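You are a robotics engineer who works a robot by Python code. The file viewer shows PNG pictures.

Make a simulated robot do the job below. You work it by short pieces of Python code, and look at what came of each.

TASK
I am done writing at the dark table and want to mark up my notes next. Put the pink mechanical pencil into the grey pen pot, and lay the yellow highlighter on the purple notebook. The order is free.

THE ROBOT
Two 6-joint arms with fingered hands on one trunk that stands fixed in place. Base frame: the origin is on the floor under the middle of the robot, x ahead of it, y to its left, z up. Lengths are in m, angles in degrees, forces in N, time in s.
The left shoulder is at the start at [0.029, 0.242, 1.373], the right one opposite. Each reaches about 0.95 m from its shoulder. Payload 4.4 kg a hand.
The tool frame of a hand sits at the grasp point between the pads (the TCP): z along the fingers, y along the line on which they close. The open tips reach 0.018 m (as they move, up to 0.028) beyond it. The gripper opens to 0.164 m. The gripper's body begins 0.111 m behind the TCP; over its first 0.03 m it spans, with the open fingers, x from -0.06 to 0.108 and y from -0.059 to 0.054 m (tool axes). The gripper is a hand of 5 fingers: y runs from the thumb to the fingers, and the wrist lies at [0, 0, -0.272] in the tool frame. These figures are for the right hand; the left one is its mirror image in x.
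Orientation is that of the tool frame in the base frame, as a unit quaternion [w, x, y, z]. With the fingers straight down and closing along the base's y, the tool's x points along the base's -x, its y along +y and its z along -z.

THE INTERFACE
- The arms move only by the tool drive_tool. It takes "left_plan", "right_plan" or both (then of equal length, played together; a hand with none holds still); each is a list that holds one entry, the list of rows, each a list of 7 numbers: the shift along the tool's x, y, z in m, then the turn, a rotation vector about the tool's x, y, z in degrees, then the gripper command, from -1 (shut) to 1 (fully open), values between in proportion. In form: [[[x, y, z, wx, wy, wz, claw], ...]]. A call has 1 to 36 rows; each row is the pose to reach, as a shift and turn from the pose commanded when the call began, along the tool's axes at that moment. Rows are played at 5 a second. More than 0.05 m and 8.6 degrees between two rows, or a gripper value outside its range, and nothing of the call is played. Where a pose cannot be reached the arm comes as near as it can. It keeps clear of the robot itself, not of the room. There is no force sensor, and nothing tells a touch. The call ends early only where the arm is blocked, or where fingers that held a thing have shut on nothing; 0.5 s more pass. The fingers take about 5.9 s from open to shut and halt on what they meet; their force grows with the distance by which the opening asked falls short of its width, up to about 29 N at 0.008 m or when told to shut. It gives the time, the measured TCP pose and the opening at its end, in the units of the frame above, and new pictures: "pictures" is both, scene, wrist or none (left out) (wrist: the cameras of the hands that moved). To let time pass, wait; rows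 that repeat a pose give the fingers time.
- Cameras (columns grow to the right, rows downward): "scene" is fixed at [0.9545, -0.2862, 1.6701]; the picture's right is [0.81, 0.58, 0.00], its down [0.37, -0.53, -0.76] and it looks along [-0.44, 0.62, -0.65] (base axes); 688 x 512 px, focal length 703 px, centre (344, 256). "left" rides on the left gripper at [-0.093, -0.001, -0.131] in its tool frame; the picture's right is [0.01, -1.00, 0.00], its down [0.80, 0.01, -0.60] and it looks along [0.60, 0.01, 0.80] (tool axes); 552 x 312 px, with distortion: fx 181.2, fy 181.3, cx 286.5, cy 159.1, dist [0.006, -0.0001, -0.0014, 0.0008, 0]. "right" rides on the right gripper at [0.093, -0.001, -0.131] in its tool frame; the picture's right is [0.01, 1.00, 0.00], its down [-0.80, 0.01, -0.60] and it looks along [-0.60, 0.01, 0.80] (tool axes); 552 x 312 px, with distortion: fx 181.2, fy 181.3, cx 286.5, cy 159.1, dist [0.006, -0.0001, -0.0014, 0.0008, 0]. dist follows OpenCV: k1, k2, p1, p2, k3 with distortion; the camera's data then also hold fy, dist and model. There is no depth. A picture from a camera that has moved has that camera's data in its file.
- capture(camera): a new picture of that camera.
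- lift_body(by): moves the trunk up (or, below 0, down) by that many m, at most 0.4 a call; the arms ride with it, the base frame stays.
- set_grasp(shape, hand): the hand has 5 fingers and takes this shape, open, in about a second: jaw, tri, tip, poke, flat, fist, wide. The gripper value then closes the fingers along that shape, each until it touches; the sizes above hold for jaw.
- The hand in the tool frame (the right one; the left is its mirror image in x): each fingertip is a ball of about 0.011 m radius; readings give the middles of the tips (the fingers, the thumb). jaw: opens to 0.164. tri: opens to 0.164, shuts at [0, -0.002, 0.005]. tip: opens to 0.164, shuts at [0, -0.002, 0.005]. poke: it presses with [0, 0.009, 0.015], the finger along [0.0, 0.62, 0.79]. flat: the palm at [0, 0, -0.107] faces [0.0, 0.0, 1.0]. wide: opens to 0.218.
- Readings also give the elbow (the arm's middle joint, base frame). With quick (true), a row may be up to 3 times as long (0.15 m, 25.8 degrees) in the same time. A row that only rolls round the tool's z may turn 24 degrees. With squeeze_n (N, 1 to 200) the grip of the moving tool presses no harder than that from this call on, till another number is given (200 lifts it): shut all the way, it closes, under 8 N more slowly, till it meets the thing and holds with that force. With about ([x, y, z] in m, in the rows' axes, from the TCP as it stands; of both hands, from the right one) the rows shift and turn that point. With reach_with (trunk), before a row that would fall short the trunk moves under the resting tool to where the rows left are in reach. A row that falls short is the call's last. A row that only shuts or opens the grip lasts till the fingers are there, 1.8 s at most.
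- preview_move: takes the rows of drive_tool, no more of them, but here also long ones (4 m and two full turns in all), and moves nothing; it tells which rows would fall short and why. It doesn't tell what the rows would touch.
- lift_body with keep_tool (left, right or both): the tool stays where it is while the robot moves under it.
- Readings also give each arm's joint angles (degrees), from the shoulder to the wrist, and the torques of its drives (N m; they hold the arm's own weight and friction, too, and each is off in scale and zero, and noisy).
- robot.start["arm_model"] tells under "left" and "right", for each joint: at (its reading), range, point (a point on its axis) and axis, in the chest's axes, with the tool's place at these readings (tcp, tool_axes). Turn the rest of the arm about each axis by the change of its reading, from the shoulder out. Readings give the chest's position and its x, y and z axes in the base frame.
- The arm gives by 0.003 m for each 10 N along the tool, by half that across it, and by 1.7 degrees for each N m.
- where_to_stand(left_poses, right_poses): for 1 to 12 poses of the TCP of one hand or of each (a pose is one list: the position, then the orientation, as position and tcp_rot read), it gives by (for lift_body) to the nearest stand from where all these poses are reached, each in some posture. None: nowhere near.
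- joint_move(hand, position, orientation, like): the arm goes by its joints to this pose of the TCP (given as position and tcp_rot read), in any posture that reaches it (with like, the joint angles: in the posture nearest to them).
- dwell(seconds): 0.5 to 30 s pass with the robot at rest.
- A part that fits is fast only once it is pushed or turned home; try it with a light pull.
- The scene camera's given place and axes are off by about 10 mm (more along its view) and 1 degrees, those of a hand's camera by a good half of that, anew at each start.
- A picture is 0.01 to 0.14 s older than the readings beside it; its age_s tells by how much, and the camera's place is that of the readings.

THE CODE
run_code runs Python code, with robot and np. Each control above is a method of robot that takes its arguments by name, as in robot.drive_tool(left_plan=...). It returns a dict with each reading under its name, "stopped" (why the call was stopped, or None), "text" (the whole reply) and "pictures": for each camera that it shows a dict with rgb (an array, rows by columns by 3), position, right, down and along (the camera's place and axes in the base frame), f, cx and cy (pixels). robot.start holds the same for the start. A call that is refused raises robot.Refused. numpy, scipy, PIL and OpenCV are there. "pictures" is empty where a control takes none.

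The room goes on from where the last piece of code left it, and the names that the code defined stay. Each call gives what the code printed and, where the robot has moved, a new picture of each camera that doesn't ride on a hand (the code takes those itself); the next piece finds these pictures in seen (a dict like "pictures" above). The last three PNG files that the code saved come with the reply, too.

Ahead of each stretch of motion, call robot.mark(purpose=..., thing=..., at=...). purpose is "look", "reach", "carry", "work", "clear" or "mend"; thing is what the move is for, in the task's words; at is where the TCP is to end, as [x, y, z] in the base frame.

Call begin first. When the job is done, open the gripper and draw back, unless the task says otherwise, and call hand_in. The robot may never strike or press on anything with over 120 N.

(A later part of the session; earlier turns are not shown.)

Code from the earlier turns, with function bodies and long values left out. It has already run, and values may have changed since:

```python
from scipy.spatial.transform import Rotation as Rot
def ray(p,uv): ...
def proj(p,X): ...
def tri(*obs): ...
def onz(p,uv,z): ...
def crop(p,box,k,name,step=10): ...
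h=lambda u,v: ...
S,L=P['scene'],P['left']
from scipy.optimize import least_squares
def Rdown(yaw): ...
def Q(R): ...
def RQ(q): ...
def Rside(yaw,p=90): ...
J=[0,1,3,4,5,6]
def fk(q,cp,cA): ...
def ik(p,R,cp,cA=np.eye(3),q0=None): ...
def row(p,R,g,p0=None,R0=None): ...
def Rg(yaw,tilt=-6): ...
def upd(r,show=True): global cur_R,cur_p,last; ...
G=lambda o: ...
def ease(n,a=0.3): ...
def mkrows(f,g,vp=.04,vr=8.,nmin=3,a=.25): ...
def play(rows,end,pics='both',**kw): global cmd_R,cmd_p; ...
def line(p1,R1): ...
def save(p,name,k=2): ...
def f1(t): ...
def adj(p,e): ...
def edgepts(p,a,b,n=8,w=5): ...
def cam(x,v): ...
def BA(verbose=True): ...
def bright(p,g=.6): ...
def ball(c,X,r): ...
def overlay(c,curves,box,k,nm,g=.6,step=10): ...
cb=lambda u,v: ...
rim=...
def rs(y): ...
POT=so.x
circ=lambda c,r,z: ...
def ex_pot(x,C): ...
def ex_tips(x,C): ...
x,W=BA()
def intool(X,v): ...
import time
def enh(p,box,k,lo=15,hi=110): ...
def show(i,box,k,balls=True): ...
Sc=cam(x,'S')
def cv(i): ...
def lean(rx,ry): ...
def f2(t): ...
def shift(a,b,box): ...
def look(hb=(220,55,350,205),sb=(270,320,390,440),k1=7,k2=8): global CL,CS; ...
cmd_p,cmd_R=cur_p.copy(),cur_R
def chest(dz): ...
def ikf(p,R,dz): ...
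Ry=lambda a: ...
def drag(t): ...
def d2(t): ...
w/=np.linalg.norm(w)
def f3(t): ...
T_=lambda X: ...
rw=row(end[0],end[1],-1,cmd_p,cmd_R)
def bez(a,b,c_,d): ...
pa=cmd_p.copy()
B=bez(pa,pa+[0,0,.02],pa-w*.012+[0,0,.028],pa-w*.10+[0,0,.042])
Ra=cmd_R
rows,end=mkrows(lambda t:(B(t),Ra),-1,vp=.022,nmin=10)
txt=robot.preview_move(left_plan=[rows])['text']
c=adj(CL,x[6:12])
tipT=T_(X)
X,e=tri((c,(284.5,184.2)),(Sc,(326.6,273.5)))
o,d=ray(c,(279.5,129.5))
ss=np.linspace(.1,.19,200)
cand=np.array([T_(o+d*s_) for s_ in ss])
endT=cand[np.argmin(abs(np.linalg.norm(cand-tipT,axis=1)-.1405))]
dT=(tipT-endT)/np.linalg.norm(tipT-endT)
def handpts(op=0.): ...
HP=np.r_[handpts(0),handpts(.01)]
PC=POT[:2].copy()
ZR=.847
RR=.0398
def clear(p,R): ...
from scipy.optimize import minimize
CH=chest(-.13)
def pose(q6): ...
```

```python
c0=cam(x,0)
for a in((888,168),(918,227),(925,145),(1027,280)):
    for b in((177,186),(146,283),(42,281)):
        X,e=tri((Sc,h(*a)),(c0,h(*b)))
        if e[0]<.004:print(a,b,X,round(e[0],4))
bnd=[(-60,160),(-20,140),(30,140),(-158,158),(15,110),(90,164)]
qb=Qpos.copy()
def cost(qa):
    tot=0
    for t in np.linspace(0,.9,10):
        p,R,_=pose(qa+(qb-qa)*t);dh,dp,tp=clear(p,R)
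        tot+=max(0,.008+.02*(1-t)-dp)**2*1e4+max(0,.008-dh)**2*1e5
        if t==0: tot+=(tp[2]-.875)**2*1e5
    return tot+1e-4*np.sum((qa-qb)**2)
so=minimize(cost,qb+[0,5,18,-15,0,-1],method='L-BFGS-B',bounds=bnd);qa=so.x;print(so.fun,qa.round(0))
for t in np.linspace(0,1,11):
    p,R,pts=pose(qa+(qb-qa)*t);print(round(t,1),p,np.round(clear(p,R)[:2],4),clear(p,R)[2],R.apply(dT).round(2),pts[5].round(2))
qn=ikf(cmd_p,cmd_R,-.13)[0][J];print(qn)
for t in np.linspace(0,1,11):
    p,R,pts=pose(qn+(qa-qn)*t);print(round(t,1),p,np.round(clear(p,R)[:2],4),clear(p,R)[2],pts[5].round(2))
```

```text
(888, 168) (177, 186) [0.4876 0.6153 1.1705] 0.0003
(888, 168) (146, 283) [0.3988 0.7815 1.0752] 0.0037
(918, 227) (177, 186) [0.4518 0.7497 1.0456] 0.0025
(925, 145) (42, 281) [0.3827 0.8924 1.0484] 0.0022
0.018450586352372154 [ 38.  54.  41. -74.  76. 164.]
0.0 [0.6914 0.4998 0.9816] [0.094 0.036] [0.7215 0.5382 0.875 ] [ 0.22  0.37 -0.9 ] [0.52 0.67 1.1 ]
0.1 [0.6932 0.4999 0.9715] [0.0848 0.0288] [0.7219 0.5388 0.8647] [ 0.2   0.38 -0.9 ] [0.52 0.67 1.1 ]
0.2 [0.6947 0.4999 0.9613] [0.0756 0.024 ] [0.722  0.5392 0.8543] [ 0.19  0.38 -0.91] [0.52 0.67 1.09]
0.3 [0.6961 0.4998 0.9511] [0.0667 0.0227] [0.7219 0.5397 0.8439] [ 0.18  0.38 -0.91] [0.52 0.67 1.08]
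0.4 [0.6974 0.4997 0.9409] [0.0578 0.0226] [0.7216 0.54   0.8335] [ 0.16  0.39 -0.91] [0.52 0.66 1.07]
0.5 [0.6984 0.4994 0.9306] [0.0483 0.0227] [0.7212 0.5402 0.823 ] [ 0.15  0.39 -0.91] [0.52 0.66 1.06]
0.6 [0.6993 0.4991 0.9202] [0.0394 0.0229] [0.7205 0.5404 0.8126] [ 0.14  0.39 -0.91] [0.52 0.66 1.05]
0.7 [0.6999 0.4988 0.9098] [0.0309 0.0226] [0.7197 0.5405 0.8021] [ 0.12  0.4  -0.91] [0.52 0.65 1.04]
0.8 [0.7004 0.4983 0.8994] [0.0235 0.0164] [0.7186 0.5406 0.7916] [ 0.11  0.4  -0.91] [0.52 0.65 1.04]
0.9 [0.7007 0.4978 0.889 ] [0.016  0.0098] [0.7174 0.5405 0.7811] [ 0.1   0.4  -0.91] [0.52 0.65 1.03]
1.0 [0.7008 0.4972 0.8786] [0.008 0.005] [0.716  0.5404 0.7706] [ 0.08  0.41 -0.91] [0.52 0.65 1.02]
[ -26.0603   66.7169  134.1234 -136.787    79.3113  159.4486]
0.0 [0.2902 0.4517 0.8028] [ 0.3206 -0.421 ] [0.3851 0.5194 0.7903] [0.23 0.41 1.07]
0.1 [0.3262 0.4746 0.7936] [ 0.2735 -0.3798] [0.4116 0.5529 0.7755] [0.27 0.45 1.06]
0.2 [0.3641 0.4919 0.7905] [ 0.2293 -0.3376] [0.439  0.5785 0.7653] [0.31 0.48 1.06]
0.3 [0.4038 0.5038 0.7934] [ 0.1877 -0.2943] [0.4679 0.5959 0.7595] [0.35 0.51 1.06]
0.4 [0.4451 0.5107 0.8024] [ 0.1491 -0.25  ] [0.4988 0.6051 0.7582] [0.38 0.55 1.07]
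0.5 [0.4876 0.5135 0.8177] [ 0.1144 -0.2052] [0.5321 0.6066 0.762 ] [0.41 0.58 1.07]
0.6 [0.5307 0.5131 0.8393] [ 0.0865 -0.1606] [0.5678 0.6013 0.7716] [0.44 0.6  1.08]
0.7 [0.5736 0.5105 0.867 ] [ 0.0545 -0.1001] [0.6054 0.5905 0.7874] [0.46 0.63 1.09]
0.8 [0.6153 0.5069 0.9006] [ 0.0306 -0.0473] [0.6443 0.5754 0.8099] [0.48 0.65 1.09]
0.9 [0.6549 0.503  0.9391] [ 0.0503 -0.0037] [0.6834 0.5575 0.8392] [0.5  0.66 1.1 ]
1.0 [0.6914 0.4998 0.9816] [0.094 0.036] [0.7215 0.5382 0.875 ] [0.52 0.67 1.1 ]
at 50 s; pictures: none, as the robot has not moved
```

```python
crop(S,(430,0,575,200),5,'a.png');crop(L,(0,0,160,160),7,'b.png');save(bright(CL),'c.png')
for X in([0.4876,0.6153,1.1705],[0.3988,0.7815,1.0752],[0.4518,0.7497,1.0456]):
    c=adj(CL,x[6:12]);print(proj(c,X),(np.array(X)-c['position'])@c['along'],proj(c0,X),proj(Sc,X))
print(tri((Sc,h(995,353)),(c0,h(186,95))))
```

```text
[314.1205 786.0752] 0.13338721358107739 [87.3722 92.4165] [443.578   83.8187]
[468.3389 495.1359] 0.20959851840855412 [ 68.6607 139.8876] [441.7722  84.3385]
[397.1821 435.5716] 0.2477857050961323 [85.5135 91.595 ] [457.4628 113.8273]
(array([0.4828, 0.9007, 0.8368]), [np.float64(0.0032938612952231813), np.float64(0.00329386129522321)])
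at 50 s; pictures: a.png, b.png, c.png
```

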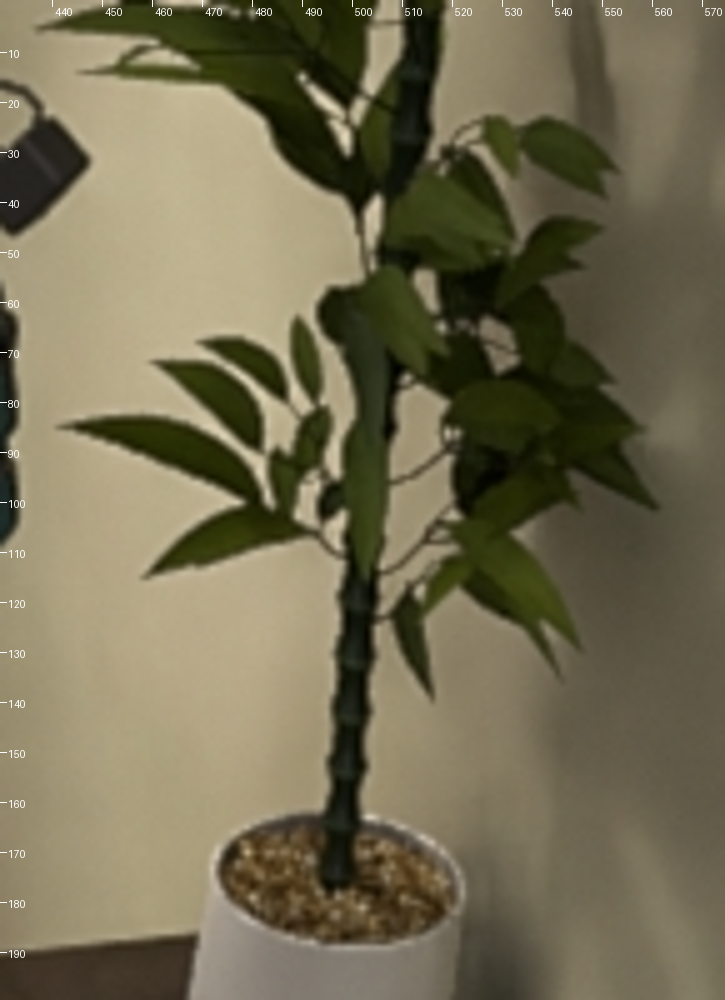

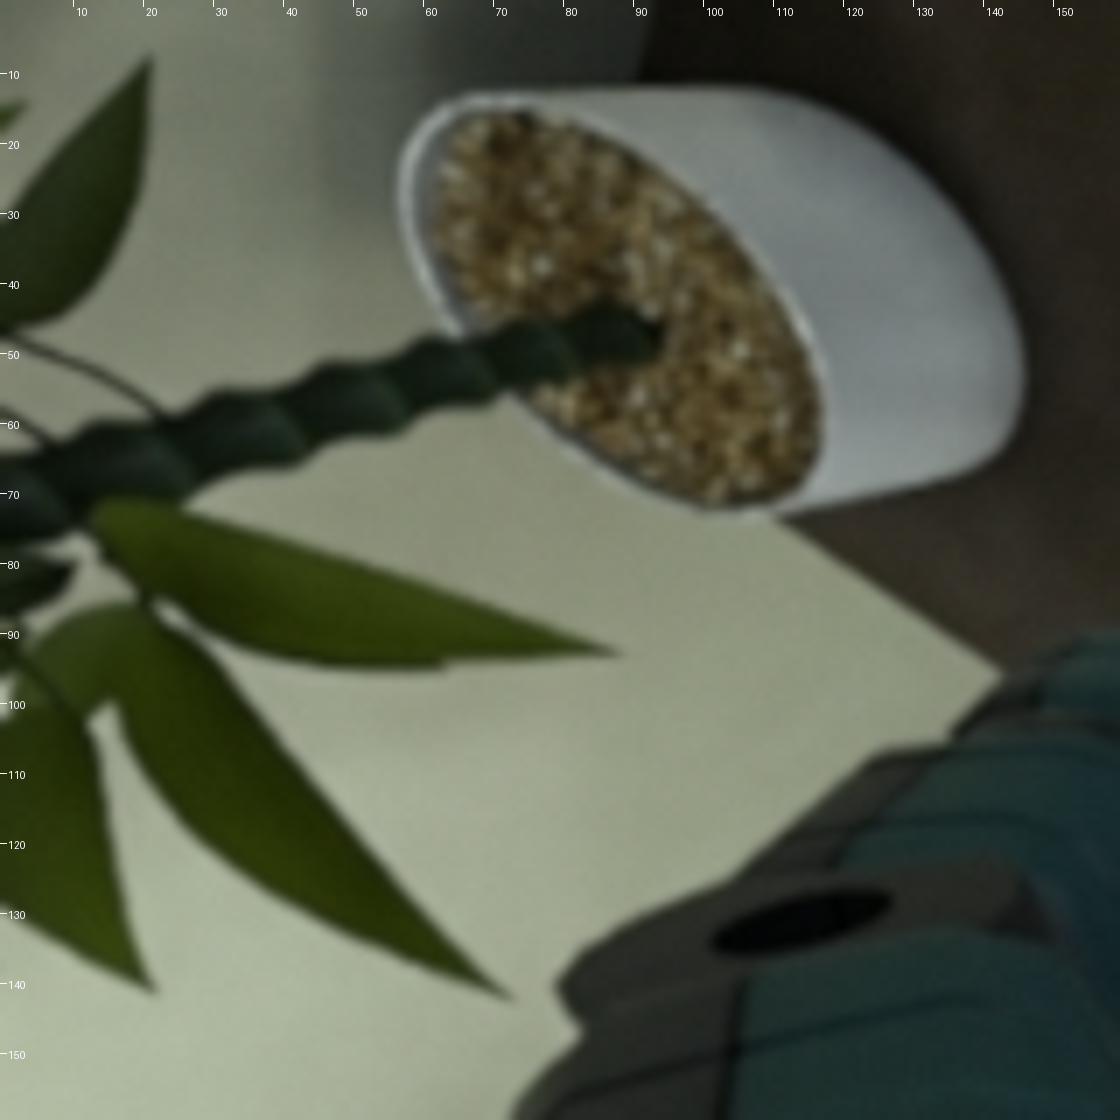

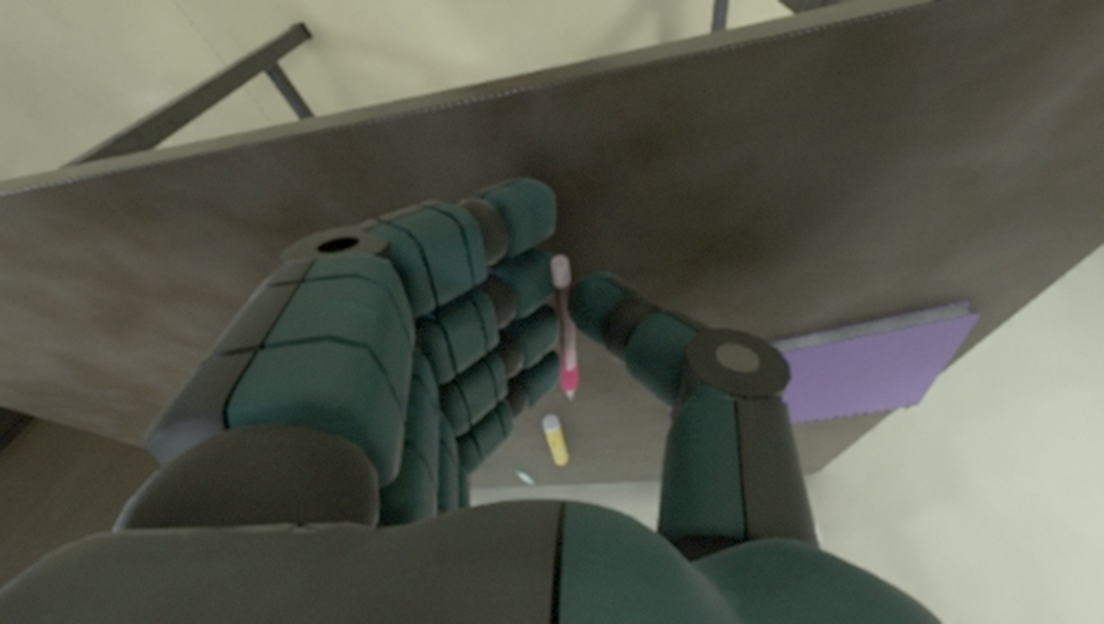

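```python
t0=cmd_R.apply(tipT)+cmd_p;pA,RA,_=pose(qa);t1=RA.apply(tipT)+pA
Bt=bez(t0,t0+[.10,0,.04],t1+[-.13,-.01,.012],t1)
from scipy.interpolate import CubicSpline
TS=np.linspace(0,1,13);QS=[]
for t in TS:
    q=qn+(qa-qn)*t
    def f(y):
        p,R,_=pose(np.r_[y,q[3:]]);return R.apply(tipT)+p-Bt(t)
    q=np.r_[least_squares(f,q[:3]).x,q[3:]];QS.append(q)
    p,R,pts=pose(q);print(q.round(0),p,round(clear(p,R)[0],3),Bt(t).round(3),pts[5].round(2),round(np.linalg.norm(pts[5]-[.452,.75,1.046]),3))
CSq=CubicSpline(TS,QS)
rows,end=mkrows(lambda t:pose(CSq(t))[:2],-1,vp=.04,vr=7)
txt=robot.preview_move(left_plan=[rows])['text'];print(len(rows),txt)
ok=all(np.linalg.norm(pose(q)[2][5]-[.452,.75,1.046])>.11 for q in QS)
robot.mark(purpose='carry',thing='pink mechanical pencil',at=[0.701,0.497,0.879])
if 'every row' in txt and ok:
    r=play(rows,end);look((200,70,380,260),(440,200,600,390),5,5)
```

```text
[ -26.   67.  134. -137.   79.  159.] [0.2902 0.4517 0.8028] 0.321 [0.385 0.519 0.79 ] [0.23 0.41 1.07] 0.404
[ -22.   69.  132. -132.   79.  160.] [0.3161 0.4511 0.8148] 0.296 [0.41  0.52  0.801] [0.26 0.42 1.08] 0.385
[ -17.   70.  129. -126.   79.  160.] [0.3433 0.45   0.8277] 0.271 [0.436 0.52  0.811] [0.28 0.43 1.09] 0.366
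[ -12.   70.  125. -121.   78.  161.] [0.3716 0.4483 0.8414] 0.245 [0.462 0.521 0.822] [0.31 0.44 1.11] 0.347
[  -8.   70.  121. -116.   78.  161.] [0.4013 0.4466 0.8561] 0.218 [0.488 0.522 0.833] [0.33 0.45 1.12] 0.327
[  -3.   70.  116. -111.   78.  161.] [0.4324 0.4451 0.8716] 0.19 [0.515 0.523 0.843] [0.36 0.47 1.13] 0.306
[   2.   69.  109. -105.   78.  162.] [0.4649 0.4444 0.888 ] 0.163 [0.542 0.525 0.852] [0.38 0.49 1.14] 0.283
[   7.   67.  102. -100.   77.  162.] [0.4989 0.4452 0.9052] 0.138 [0.57  0.527 0.86 ] [0.41 0.52 1.15] 0.259
[ 12.  65.  94. -95.  77. 162.] [0.5344 0.4481 0.9228] 0.115 [0.599 0.529 0.867] [0.43 0.55 1.16] 0.233
[ 18.  63.  84. -90.  77. 163.] [0.5713 0.4541 0.9402] 0.098 [0.628 0.531 0.872] [0.46 0.58 1.16] 0.205
[ 23.  60.  73. -85.  77. 163.] [0.6096 0.464  0.9566] 0.087 [0.658 0.533 0.876] [0.48 0.61 1.15] 0.175
[ 30.  58.  59. -79.  76. 164.] [0.6494 0.4786 0.9708] 0.085 [0.69  0.536 0.877] [0.5  0.64 1.13] 0.145
[ 38.  54.  41. -74.  76. 164.] [0.6914 0.4998 0.9816] 0.094 [0.722 0.538 0.875] [0.52 0.67 1.1 ] 0.118
30 every row is in reach
left fingertips at the last pose, as now bent (base frame): [[0.704, 0.476, 1.019], [0.705, 0.494, 0.996], [0.706, 0.511, 0.974], [0.707, 0.528, 0.95], [0.681, 0.491, 0.975]]
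stopped None t 56.7
  left_position [0.6926, 0.5006, 0.9804]
  left_tcp_rot [0.52, 0.5, 0.688, -0.085]
  left_opening 0.0063
  left_fingertips [[-0.0425, 0.0134, 0.006], [-0.014, 0.0127, 0.0067], [0.014, 0.0127, 0.006], [0.0433, 0.0139, 0.0055], [-0.0004, -0.0151, 0.0023]]
  left_joint angles [36.9, 54.7, 0.0, 43.5, -73.4, 74.9, 164.9]
  left_joint torques [20.31, 19.04, -0.5, 6.42, 2.11, -0.6, 0.0]
  chest position [0.0153, 0.0029, 1.2404]
  tips base [[0.7051, 0.4778, 1.0171], [0.7061, 0.4941, 0.9937], [0.7068, 0.5113, 0.9716], [0.7086, 0.5298, 0.9489], [0.6823, 0.4916, 0.9736]]
  err [ 0.0012  0.0008 -0.0012] [-0.08 -0.19  0.1 ]
at 57 s; pictures: scene, a.png, b.png
```

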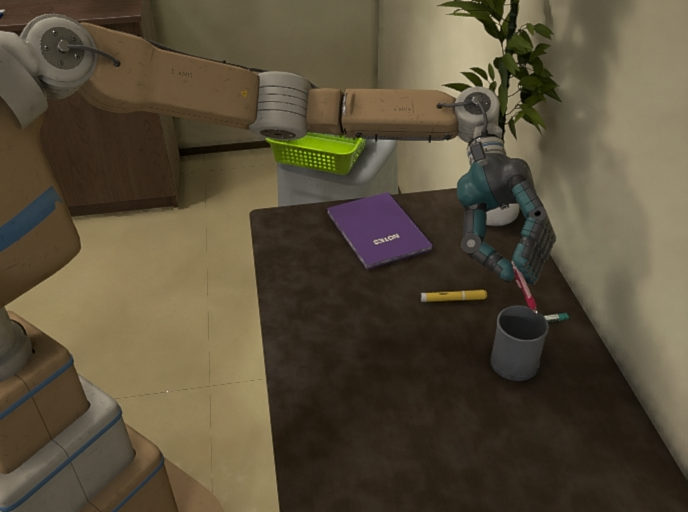

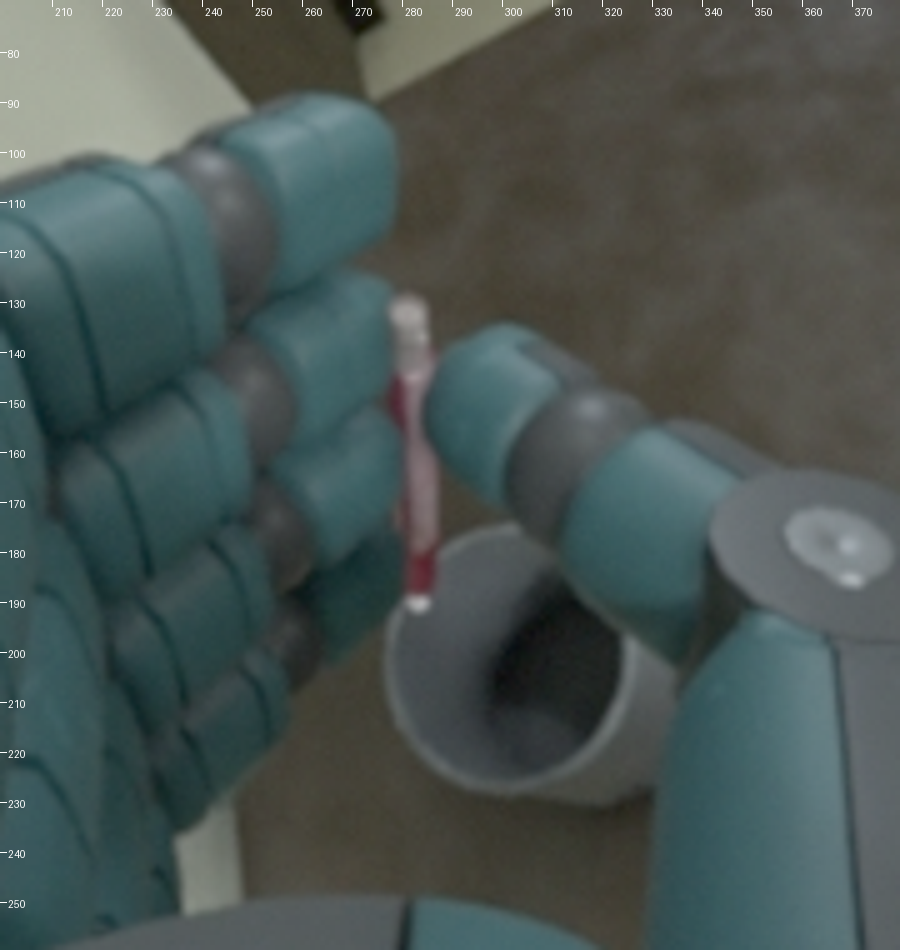

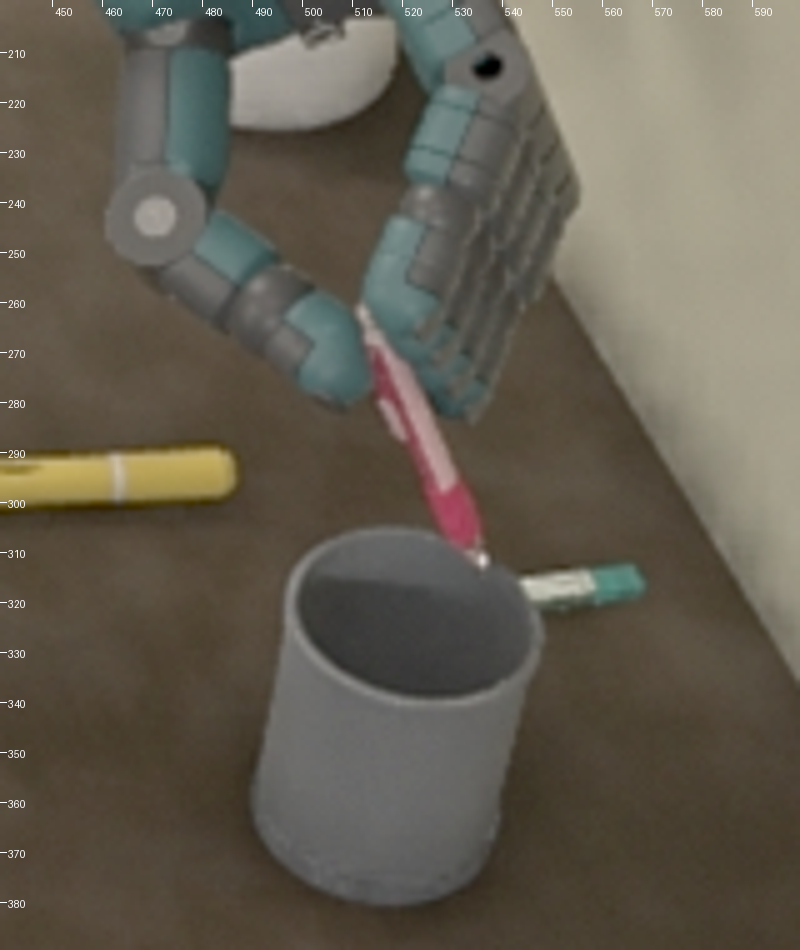

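```python
c=adj(CL,x[6:12])
X,e=tri((c,(283.3,192.3)),(Sc,(537.5,316)));tipT=T_(X);print(X,tipT,e)
X,e=tri((c,(281.2,131.5)),(Sc,(512,261.3)));endT=T_(X);print(endT,e,np.linalg.norm(tipT-endT))
dT=(tipT-endT)/np.linalg.norm(tipT-endT);tipT=endT+dT*.14;print(np.degrees(np.arcsin(dT[2])))
rimH=[(276.8,202),(280,215),(288,224.5),(301,228.5),(314,224),(323,213),(325.3,201),(290,176.8),(301,174)]
def rs2(y):
    return np.r_[[np.linalg.norm(onz(Sc,q,y[2])[:2]-y[:2])-y[3] for q in rim],[np.linalg.norm(onz(c,q,y[2])[:2]-y[:2])-y[3] for q in rimH]]
so=least_squares(rs2,[.712,.529,.847,.041]);print(so.x,np.abs(so.fun).max())
PC=so.x[:2];ZR=so.x[2]
for t in np.linspace(0,1,6):
    p,R,pts=pose(qa+(qb-qa)*t);print(round(t,1),p,np.round(clear(p,R)[:2],4),clear(p,R)[2],R.apply(dT).round(2))
```

```text
[0.7325 0.5322 0.8715] [0.1076 0.0025 0.0536] [np.float64(0.00023378658941656643), np.float64(0.0002337865894169366)]
[-0.0226 -0.0001 -0.0008] [np.float64(0.0012006454950796769), np.float64(0.0012006454950796188)] 0.1411279505819719
22.671020477545564
[0.7126 0.5286 0.8484 0.0409] 0.0030344411082189465
0.0 [0.6914 0.4998 0.9816] [0.0926 0.0306] [0.7307 0.5311 0.8736] [ 0.29  0.32 -0.9 ]
0.2 [0.6947 0.4999 0.9613] [0.0742 0.0187] [0.7313 0.5324 0.8528] [ 0.27  0.33 -0.91]
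0.4 [0.6974 0.4997 0.9409] [0.0566 0.0182] [0.7311 0.5334 0.8317] [ 0.24  0.34 -0.91]
0.6 [0.6993 0.4991 0.9202] [0.0383 0.0189] [0.7301 0.5341 0.8106] [ 0.22  0.34 -0.91]
0.8 [0.7004 0.4983 0.8994] [0.0228 0.0128] [0.7283 0.5344 0.7895] [ 0.19  0.35 -0.92]
1.0 [0.7008 0.4972 0.8786] [0.0069 0.0026] [0.7258 0.5345 0.7683] [ 0.17  0.36 -0.92]
at 57 s; pictures: none, as the robot has not moved
```

```python
def f4(t):
    p,R,_=pose(qa+(qb-qa)*t*.99);return p+np.array([-.004,-.0008,.001])*t,R
for t in(.5,.8,1):print(clear(*f4(t)))
rows,end=mkrows(f4,-1,vp=.018)
txt=robot.preview_move(left_plan=[rows])['text'];print(len(rows),txt)
if 'every row' in txt:
    r=play(rows,end);look((200,70,380,280),(440,230,600,400),5,6)
```

```text
(np.float64(0.0479422051209899), np.float64(0.02048053549605618), array([0.7287, 0.5333, 0.8222]))
(np.float64(0.024786200891368453), np.float64(0.013382916923184076), array([0.7252, 0.5338, 0.7911]))
(np.float64(0.008608139027652712), np.float64(0.0021824084247710376), array([0.7219, 0.5337, 0.7703]))
8 every row is in reach
left fingertips at the last pose, as now bent (base frame): [[0.715, 0.474, 0.916], [0.712, 0.491, 0.893], [0.709, 0.509, 0.871], [0.706, 0.526, 0.848], [0.687, 0.486, 0.875]]
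stopped None t 58.8
  left_position [0.6978, 0.498, 0.8797]
  left_tcp_rot [0.489, 0.457, 0.74, -0.07]
  left_opening 0.0064
  left_fingertips [[-0.0425, 0.0134, 0.006], [-0.014, 0.0127, 0.0067], [0.014, 0.0127, 0.006], [0.0433, 0.0139, 0.0055], [-0.0004, -0.0151, 0.0023]]
  left_joint angles [34.0, 48.6, 0.0, 40.2, -79.3, 66.6, 165.3]
  left_joint torques [20.52, 18.24, -0.37, 6.49, 2.0, -0.31, -0.05]
  chest position [0.0152, 0.0026, 1.2404]
  tips base [[0.7162, 0.4765, 0.9147], [0.7131, 0.4931, 0.8916], [0.7097, 0.5105, 0.87], [0.7073, 0.5292, 0.8476], [0.6881, 0.4878, 0.8737]]
  err [ 0.001   0.0016 -0.0009] [-0.15 -0.22 -0.22]
at 59 s; pictures: scene, a.png, b.png
```

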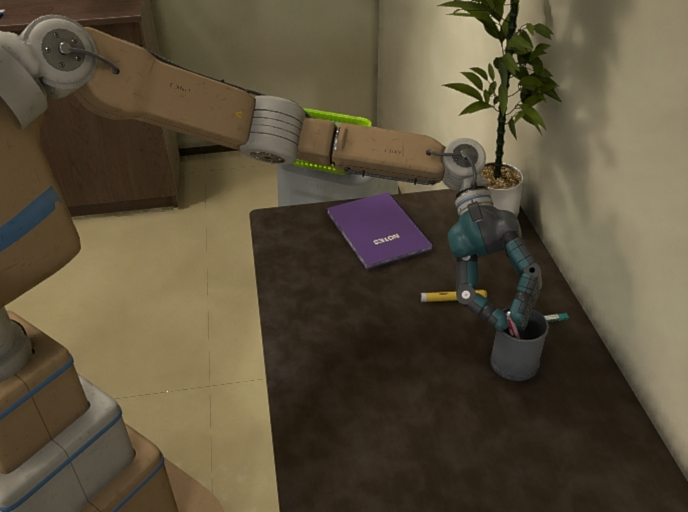

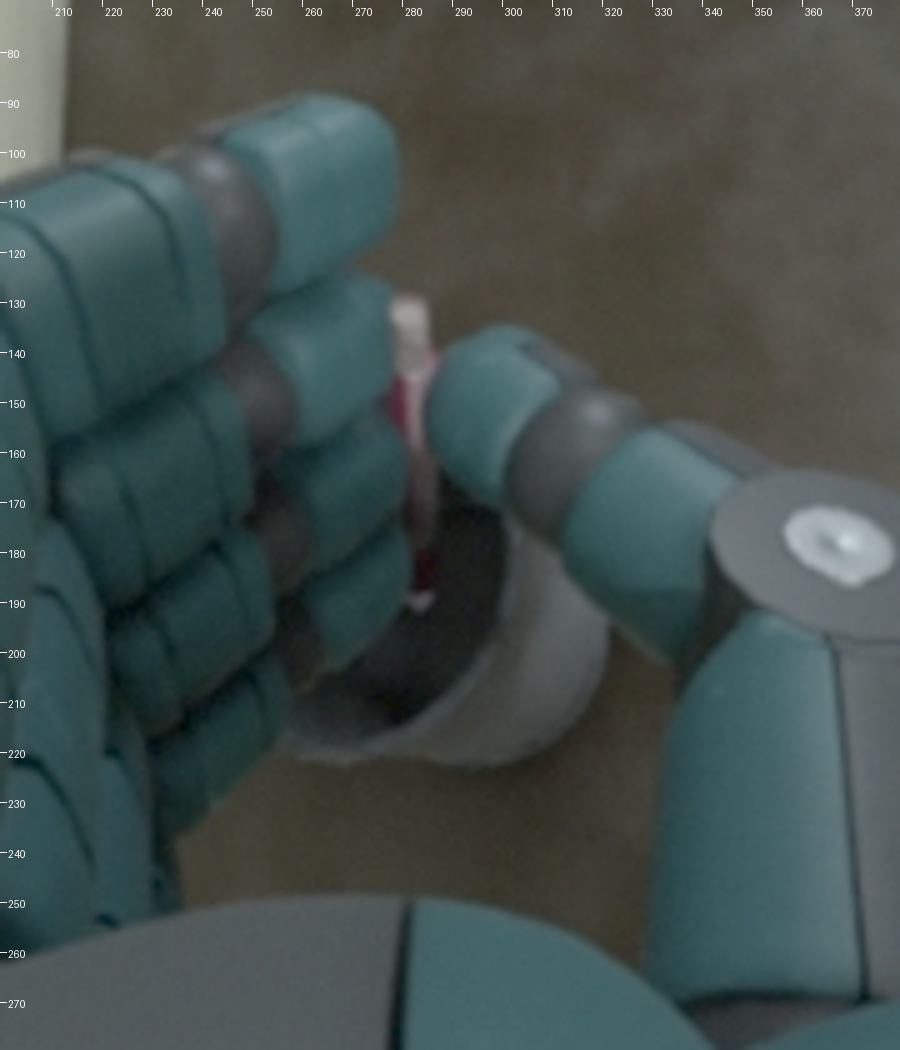

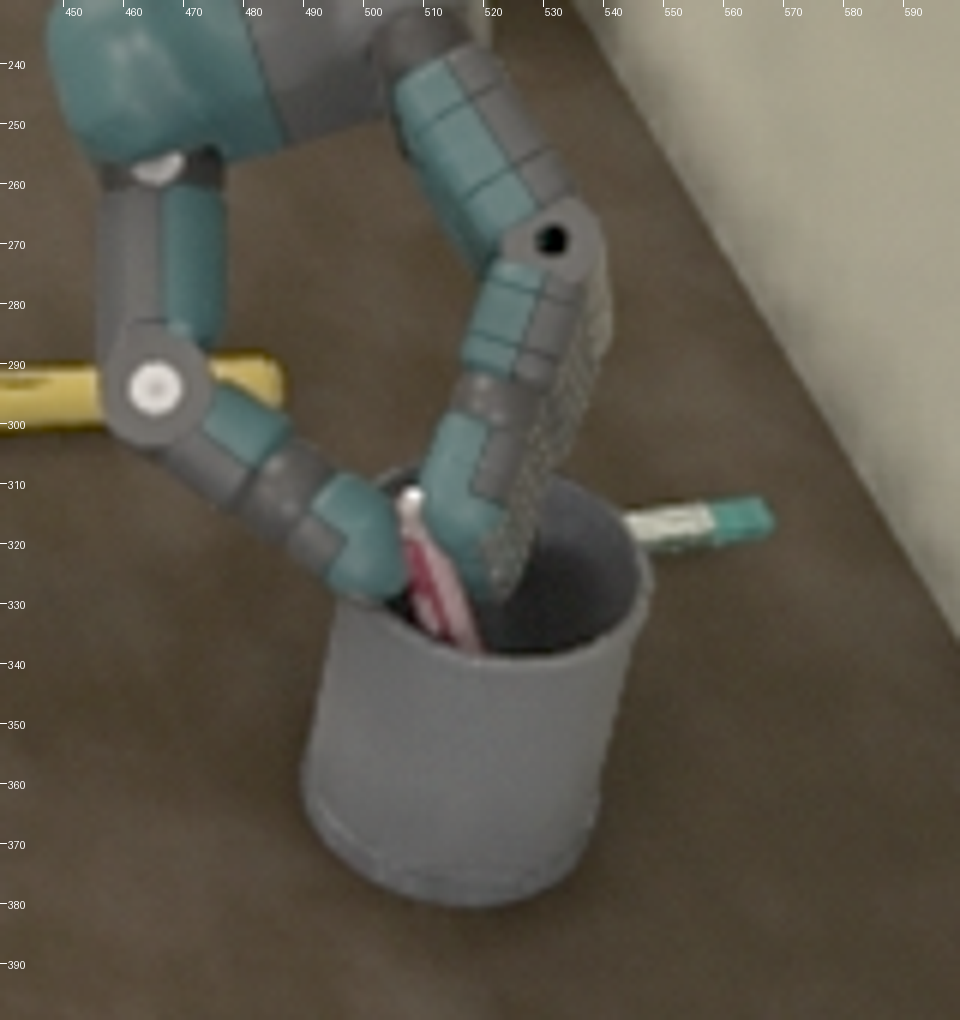

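```python
robot.mark(purpose='clear',thing='pink mechanical pencil',at=[0.68,0.51,0.93])
r=play([[0,0,0,0,0,0,G(.026)]]*4,(cmd_p,cmd_R));time.sleep(1)
look((200,70,380,280),(440,230,600,400),5,6)
print(onz(Sc,(420.5,297),.757),onz(Sc,(486.5,294),.757))
```

```text
stopped None t 61.4
  left_position [0.6978, 0.4965, 0.8805]
  left_tcp_rot [0.489, 0.457, 0.74, -0.07]
  left_opening 0.0276
  left_fingertips [[-0.0434, 0.0239, 0.0062], [-0.0139, 0.0243, 0.0052], [0.0138, 0.0238, 0.0063], [0.0434, 0.0251, 0.0058], [0.0004, -0.028, 0.003]]
  left_joint angles [33.4, 48.7, 0.0, 41.6, -79.4, 66.3, 166.2]
  left_joint torques [20.3, 19.05, -0.32, 6.16, 1.98, -0.38, -0.03]
  chest position [0.0152, 0.0026, 1.2404]
  tips base [[0.7242, 0.4804, 0.9197], [0.7208, 0.4991, 0.8971], [0.7182, 0.515, 0.8746], [0.7158, 0.5341, 0.852], [0.6789, 0.4791, 0.869]]
  err [ 0.001   0.0001 -0.0001] [-0.15 -0.22 -0.22]
[0.5014 0.5701 0.757 ] [0.5993 0.6483 0.757 ]
at 61 s; pictures: scene, a.png, b.png
```

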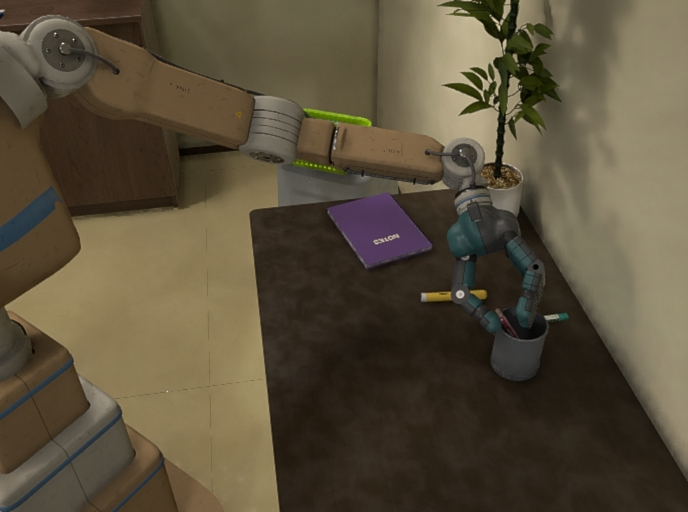

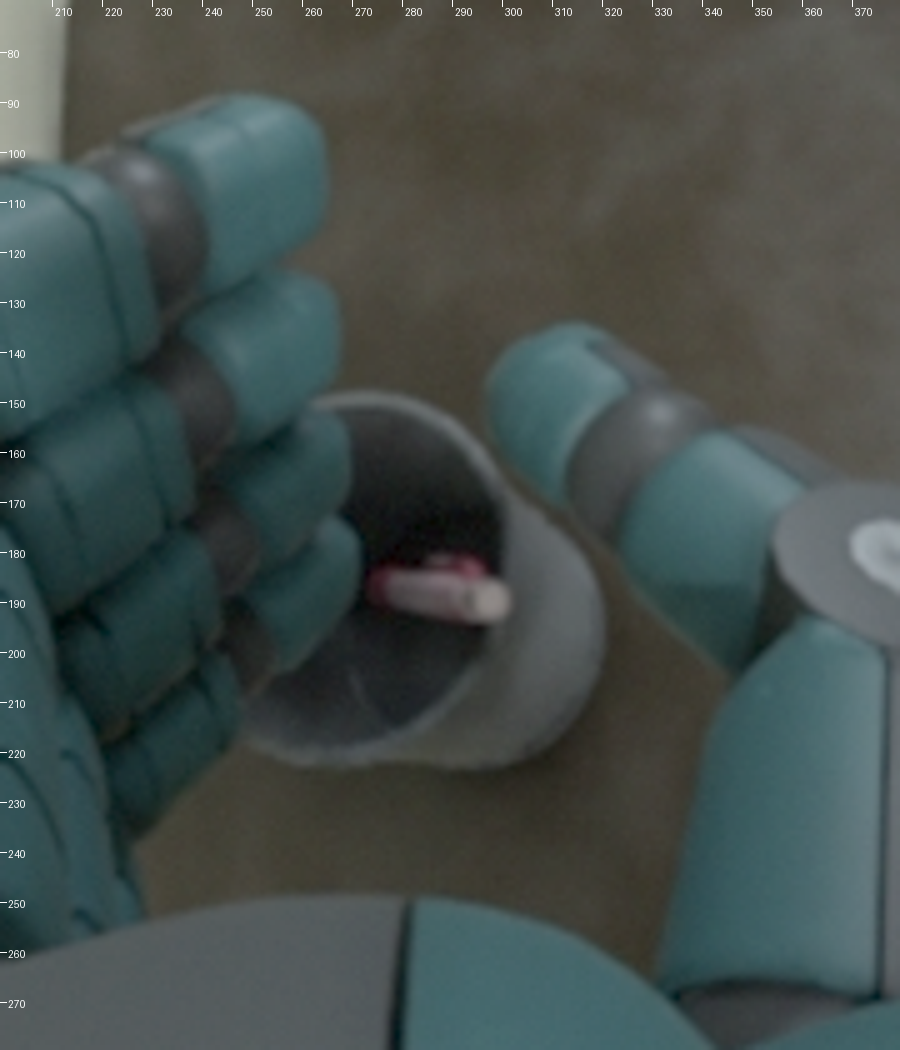

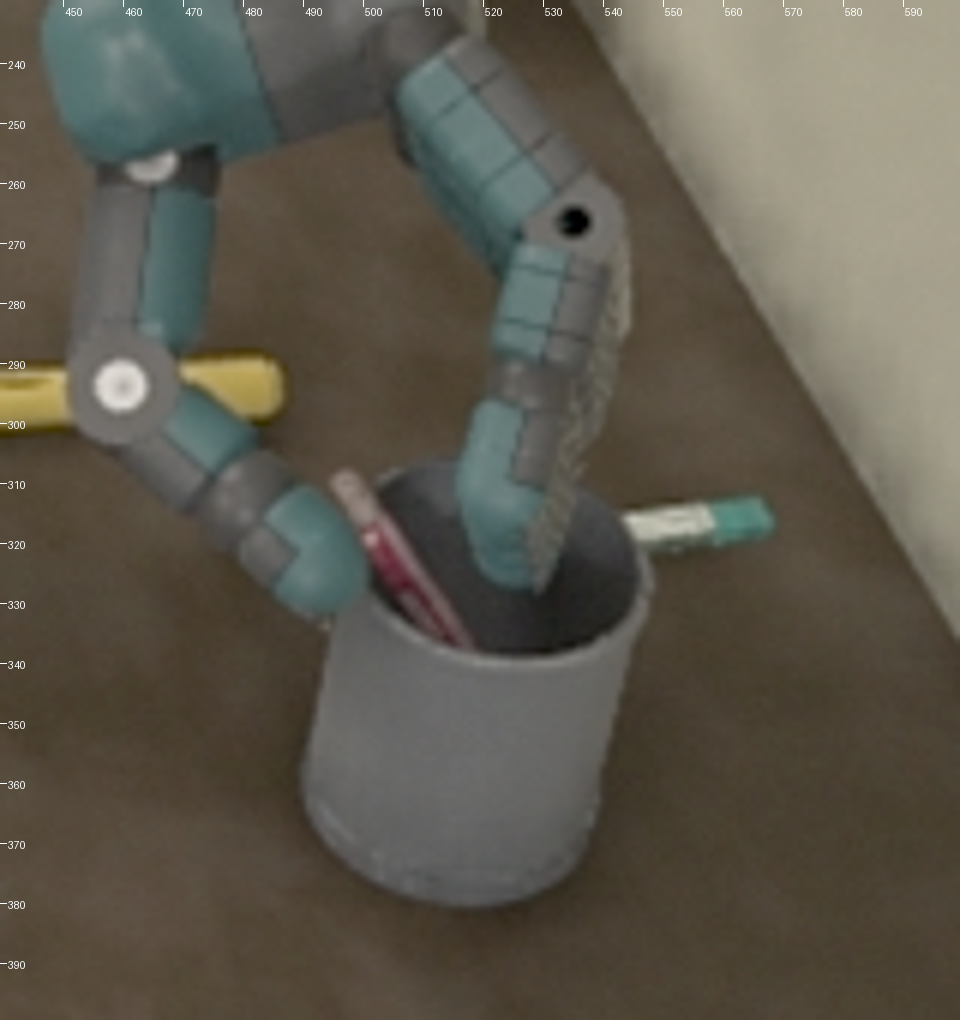

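```python
c=adj(CL,x[6:12]);PT_,e=tri((c,(297.3,189.5)),(Sc,(497,310)));print(PT_,e)
H0,H1=onz(Sc,(420.5,297),.757),onz(Sc,(486.5,294),.757);HC=(H0+H1)/2;yh=np.degrees(np.arctan2(*(H0-H1)[[1,0]]))%360;print(HC,yh)
ph=np.r_[HC[:2],.805];Rh=Rg(yh,0)
q0_=ikf(cmd_p,cmd_R,-.13)[0][J];q3_=ikf(ph,Rh,-.13)[0][J];print(q0_,q3_,ikf(np.r_[HC[:2],.768],Rh,-.13)[:2])
q1_=q0_+(qa-qb)*1.0+[-6,0,12,0,0,0];q2_=ikf(ph+[.02,-.03,.11],Rh,-.13)[0][J]
Bq=bez(q0_,q1_,q2_,q3_);HP=np.r_[handpts(.011),handpts(.018)]
ok=True
for t in np.linspace(0,1,16):
    p,R,pts=pose(Bq(t));X=R.apply(HP[:,:3])+p;dpen=(np.linalg.norm(X-PT_,axis=1)-HP[:,3]).min()-.005;dl=np.linalg.norm(pts[5]-[.452,.75,1.046])
    print(round(t,2),Bq(t).round(0),p.round(3),round(clear(p,R)[0],3),round(dpen,3),round(dl,3),pts[5].round(2))
    ok&=clear(p,R)[0]>.003 and dpen>.003 and dl>.11
rows,end=mkrows(lambda t:pose(Bq(t))[:2],lambda t:G(.026 if t<.25 else .036),vp=.035,vr=7.5)
txt=robot.preview_move(left_plan=[rows])['text'];print(len(rows),txt,ok)
if 'every row' in txt and ok:
    robot.mark(purpose='reach',thing='yellow highlighter',at=[float(HC[0]),float(HC[1]),.77])
    r=play(rows,end);look((200,40,380,230),(400,230,600,400),5,5)
```

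```text
[0.6717 0.5147 0.8649] [np.float64(0.00032980957532520656), np.float64(0.00032980957532511033)]
[0.5503 0.6092 0.757 ] 218.61577303412534
[ 34.6902  48.3885  38.9097 -79.8208  67.0407 165.2672] [  37.5804   48.0688   46.911  -139.3141   93.7465  108.6676] (array([  38.1768,   45.734 ,    0.    ,   40.9288, -141.1974,   88.6008,
        106.3099]), np.float64(1.0375397379591227e-14))
0.0 [ 35.  48.  39. -80.  67. 165.] [0.697 0.496 0.881] 0.008 0.013 0.126 [0.52 0.65 1.02]
0.07 [ 34.  50.  42. -79.  69. 165.] [0.692 0.49  0.898] 0.026 0.024 0.124 [0.52 0.65 1.04]
0.13 [ 34.  50.  45. -81.  72. 163.] [0.684 0.483 0.908] 0.031 0.023 0.126 [0.52 0.64 1.05]
0.2 [ 34.  51.  47. -83.  74. 160.] [0.675 0.478 0.912] 0.033 0.022 0.133 [0.52 0.64 1.07]
0.27 [ 34.  52.  49. -87.  78. 156.] [0.664 0.476 0.911] 0.033 0.019 0.142 [0.53 0.64 1.08]
0.33 [ 35.  52.  50. -92.  81. 152.] [0.653 0.478 0.907] 0.031 0.014 0.152 [0.53 0.63 1.1 ]
0.4 [ 36.  52.  52. -98.  84. 147.] [0.642 0.485 0.899] 0.027 0.008 0.163 [0.54 0.62 1.11]
0.47 [  36.   52.   52. -104.   87.  142.] [0.63  0.496 0.891] 0.022 0.003 0.173 [0.54 0.62 1.12]
0.53 [  37.   52.   53. -110.   90.  137.] [0.619 0.51  0.883] 0.016 0.004 0.182 [0.54 0.61 1.12]
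0.6 [  38.   51.   53. -116.   93.  131.] [0.607 0.527 0.875] 0.014 0.014 0.189 [0.55 0.61 1.13]
0.67 [  38.   51.   53. -122.   95.  126.] [0.596 0.544 0.868] 0.019 0.026 0.194 [0.55 0.61 1.13]
0.73 [  39.   50.   52. -127.   96.  121.] [0.585 0.561 0.86 ] 0.03 0.037 0.197 [0.55 0.6  1.13]
0.8 [  39.   50.   51. -132.   97.  117.] [0.575 0.577 0.851] 0.038 0.043 0.196 [0.56 0.6  1.12]
0.87 [  39.   49.   50. -136.   97.  113.] [0.566 0.591 0.84 ] 0.041 0.048 0.192 [0.56 0.6  1.11]
0.93 [  38.   49.   49. -138.   96.  111.] [0.558 0.601 0.825] 0.041 0.055 0.185 [0.56 0.61 1.1 ]
1.0 [  38.   48.   47. -139.   94.  109.] [0.55  0.609 0.805] 0.048 0.066 0.174 [0.55 0.61 1.08]
25 every row is in reach
left fingertips at the last pose, as now bent (base frame): [[0.532, 0.563, 0.799], [0.555, 0.581, 0.799], [0.577, 0.599, 0.799], [0.599, 0.617, 0.799], [0.533, 0.631, 0.802]] True
stopped None t 66.9
  left_position [0.5507, 0.6088, 0.805]
  left_tcp_rot [0.002, 0.943, 0.332, 0.001]
  left_opening 0.0371
  left_fingertips [[-0.0423, 0.0293, 0.0051], [-0.0141, 0.0291, 0.0062], [0.0142, 0.0292, 0.0059], [0.0435, 0.0285, 0.0064], [0.0005, -0.0322, 0.0029]]
  left_joint angles [36.2, 48.4, 0.0, 49.8, -138.4, 94.3, 110.2]
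  left_joint torques [19.56, 19.05, -0.56, 6.34, 0.2, -0.09, 0.1]
  chest position [0.0152, 0.0027, 1.2404]
  tips base [[0.5361, 0.5594, 0.8], [0.558, 0.5773, 0.7989], [0.5801, 0.5949, 0.7992], [0.6025, 0.6138, 0.7988], [0.5309, 0.6342, 0.802]]
  err [ 0.0004 -0.0004 -0.    ] [-0.18 -0.18  0.18]
at 67 s; pictures: scene, a.png, b.png
```

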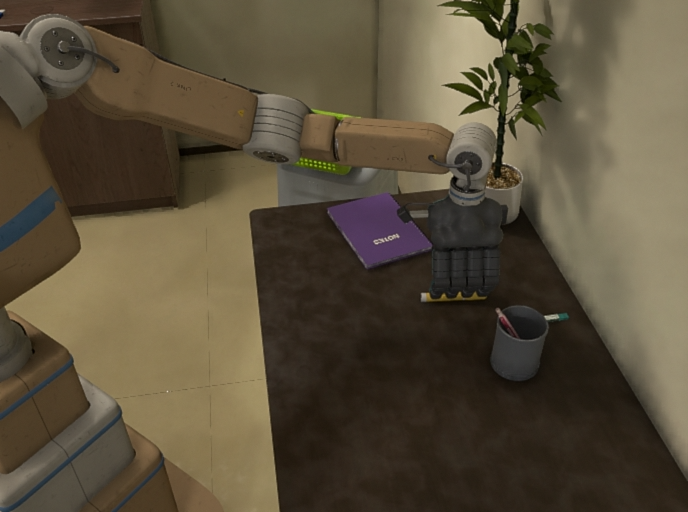

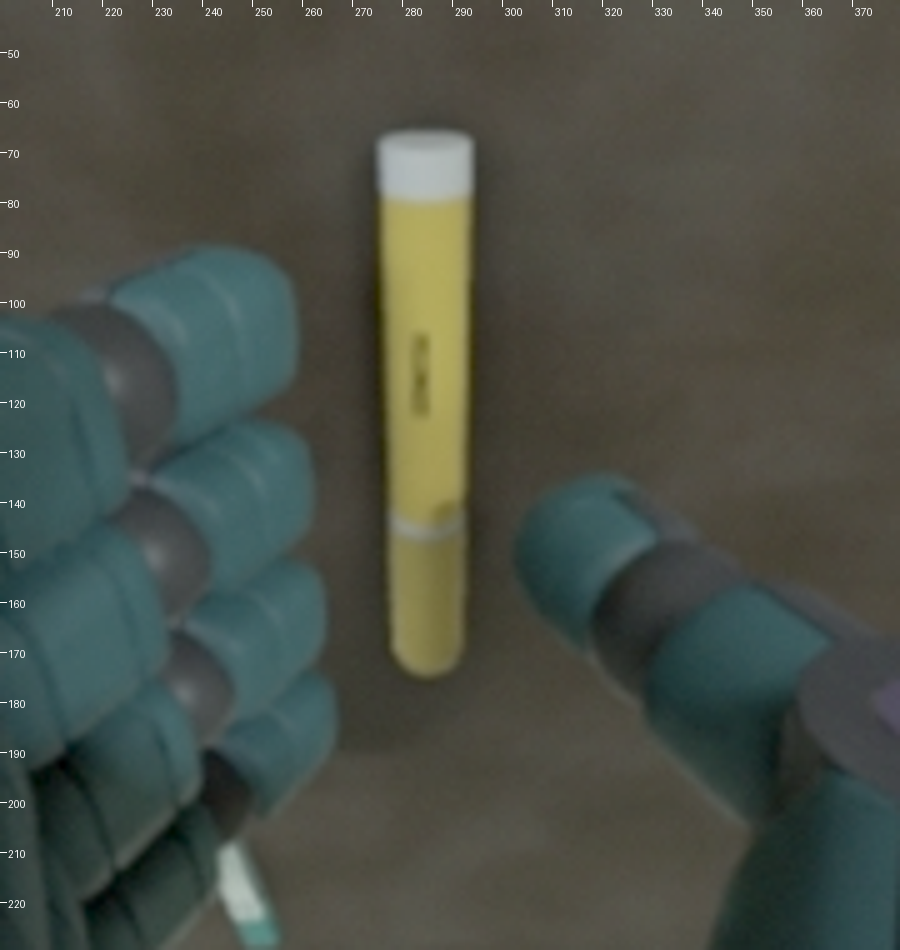

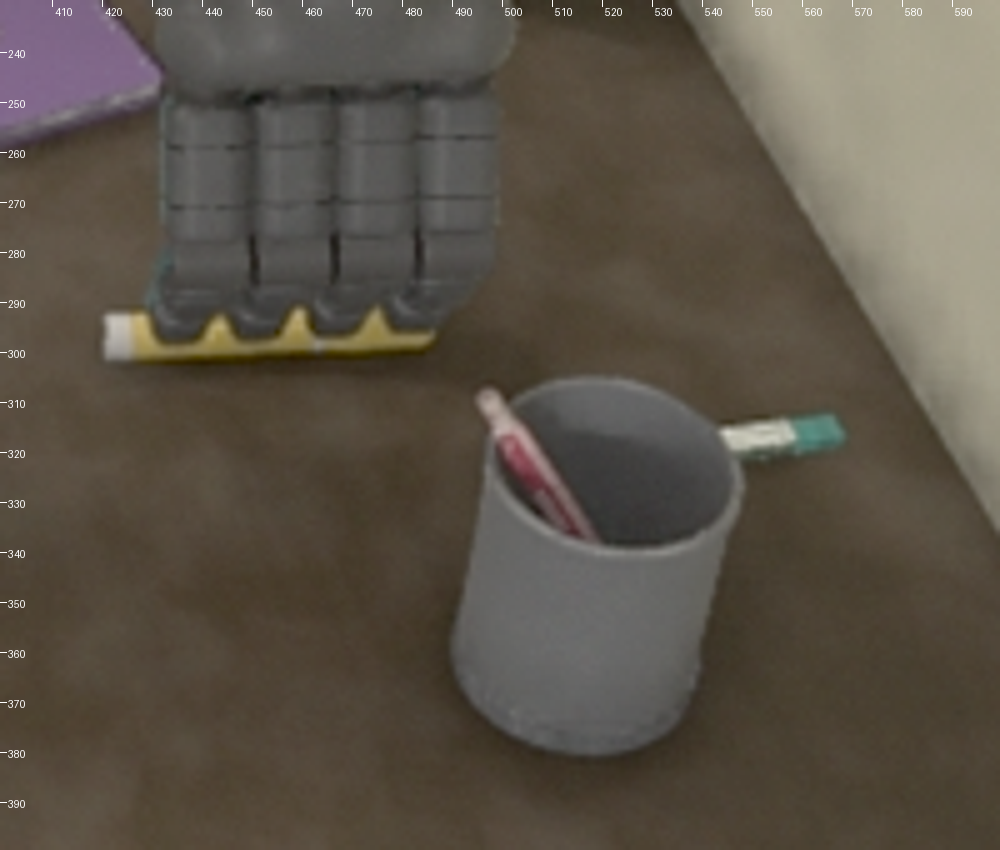

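```python
c=adj(CL,x[6:12])
a=onz(c,(284.7,67),.757);b=onz(c,(285,171.5),.757);print(a,b,np.linalg.norm(onz(c,(275.5,100),.757)-onz(c,(293.5,100),.757)))
HC=(a+b)/2;yh=np.degrees(np.arctan2(*(a-b)[[1,0]]))%360;print(HC,yh,T_(HC))
Rh=Rg(yh,0.5);ph=np.r_[HC[:2],.7685]
rows,end=mkrows(line(ph,Rh),G(.025),vp=.01,nmin=5)
txt=robot.preview_move(left_plan=[rows])['text'];print(len(rows),txt)
if 'every row' in txt:
    r=play(rows,end)
    r=play([[0,0,0,0,0,0,-1.]]*3,(cmd_p,cmd_R),squeeze_n=12)
    time.sleep(.8);look((200,40,380,230),(400,230,600,400),5,5)
```

```text
[0.5005 0.5723 0.757 ] [0.5971 0.6486 0.757 ] 0.01791655791728519
[0.5488 0.6104 0.757 ] 218.26972203522826 [-0.0005 -0.0027  0.048 ]
5 every row is in reach
left fingertips at the last pose, as now bent (base frame): [[0.533, 0.561, 0.762], [0.556, 0.579, 0.762], [0.578, 0.596, 0.762], [0.601, 0.614, 0.762], [0.529, 0.635, 0.766]]
stopped None t 68.3
  left_position [0.5496, 0.6079, 0.7702]
  left_tcp_rot [-0.001, 0.945, 0.327, -0.001]
  left_opening 0.0251
  left_fingertips [[-0.0433, 0.0243, 0.0062], [-0.0136, 0.024, 0.0053], [0.0144, 0.0242, 0.0058], [0.0436, 0.0242, 0.005], [-0.0002, -0.024, 0.0029]]
  left_joint angles [36.5, 46.1, 0.0, 44.8, -140.7, 90.0, 107.6]
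  left_joint torques [19.06, 18.0, -0.32, 6.05, 0.11, 0.13, 0.06]
  chest position [0.0153, 0.0026, 1.2404]
  tips base [[0.5306, 0.562, 0.764], [0.5537, 0.5806, 0.7649], [0.5759, 0.5978, 0.7643], [0.5988, 0.6158, 0.7651], [0.5346, 0.6266, 0.7674]]
  err [ 0.0008 -0.0025  0.0017] [-0.32 -0.16 -0.09]
stopped None t 70.0
  left_position [0.5494, 0.6085, 0.771]
  left_tcp_rot [-0.003, 0.945, 0.327, -0.003]
  left_opening 0.0079
  left_fingertips [[-0.0425, 0.0145, 0.008], [-0.0137, 0.0155, 0.0063], [0.0146, 0.0155, 0.0066], [0.0434, 0.0156, 0.0069], [-0.0005, -0.0192, 0.0029]]
  left_joint angles [36.5, 46.1, 0.0, 44.8, -140.8, 90.0, 107.7]
  left_joint torques [18.86, 16.75, -0.15, 5.86, 0.39, 0.0, 0.05]
  chest position [0.0149, 0.0024, 1.2404]
  tips base [[0.5249, 0.5709, 0.763], [0.5482, 0.5879, 0.7646], [0.5704, 0.6054, 0.7642], [0.5931, 0.6231, 0.7638], [0.5371, 0.6233, 0.7682]]
  err [ 0.0006 -0.0019  0.0025] [-0.18  0.13 -0.09]
at 70 s; pictures: scene, a.png, b.png
```

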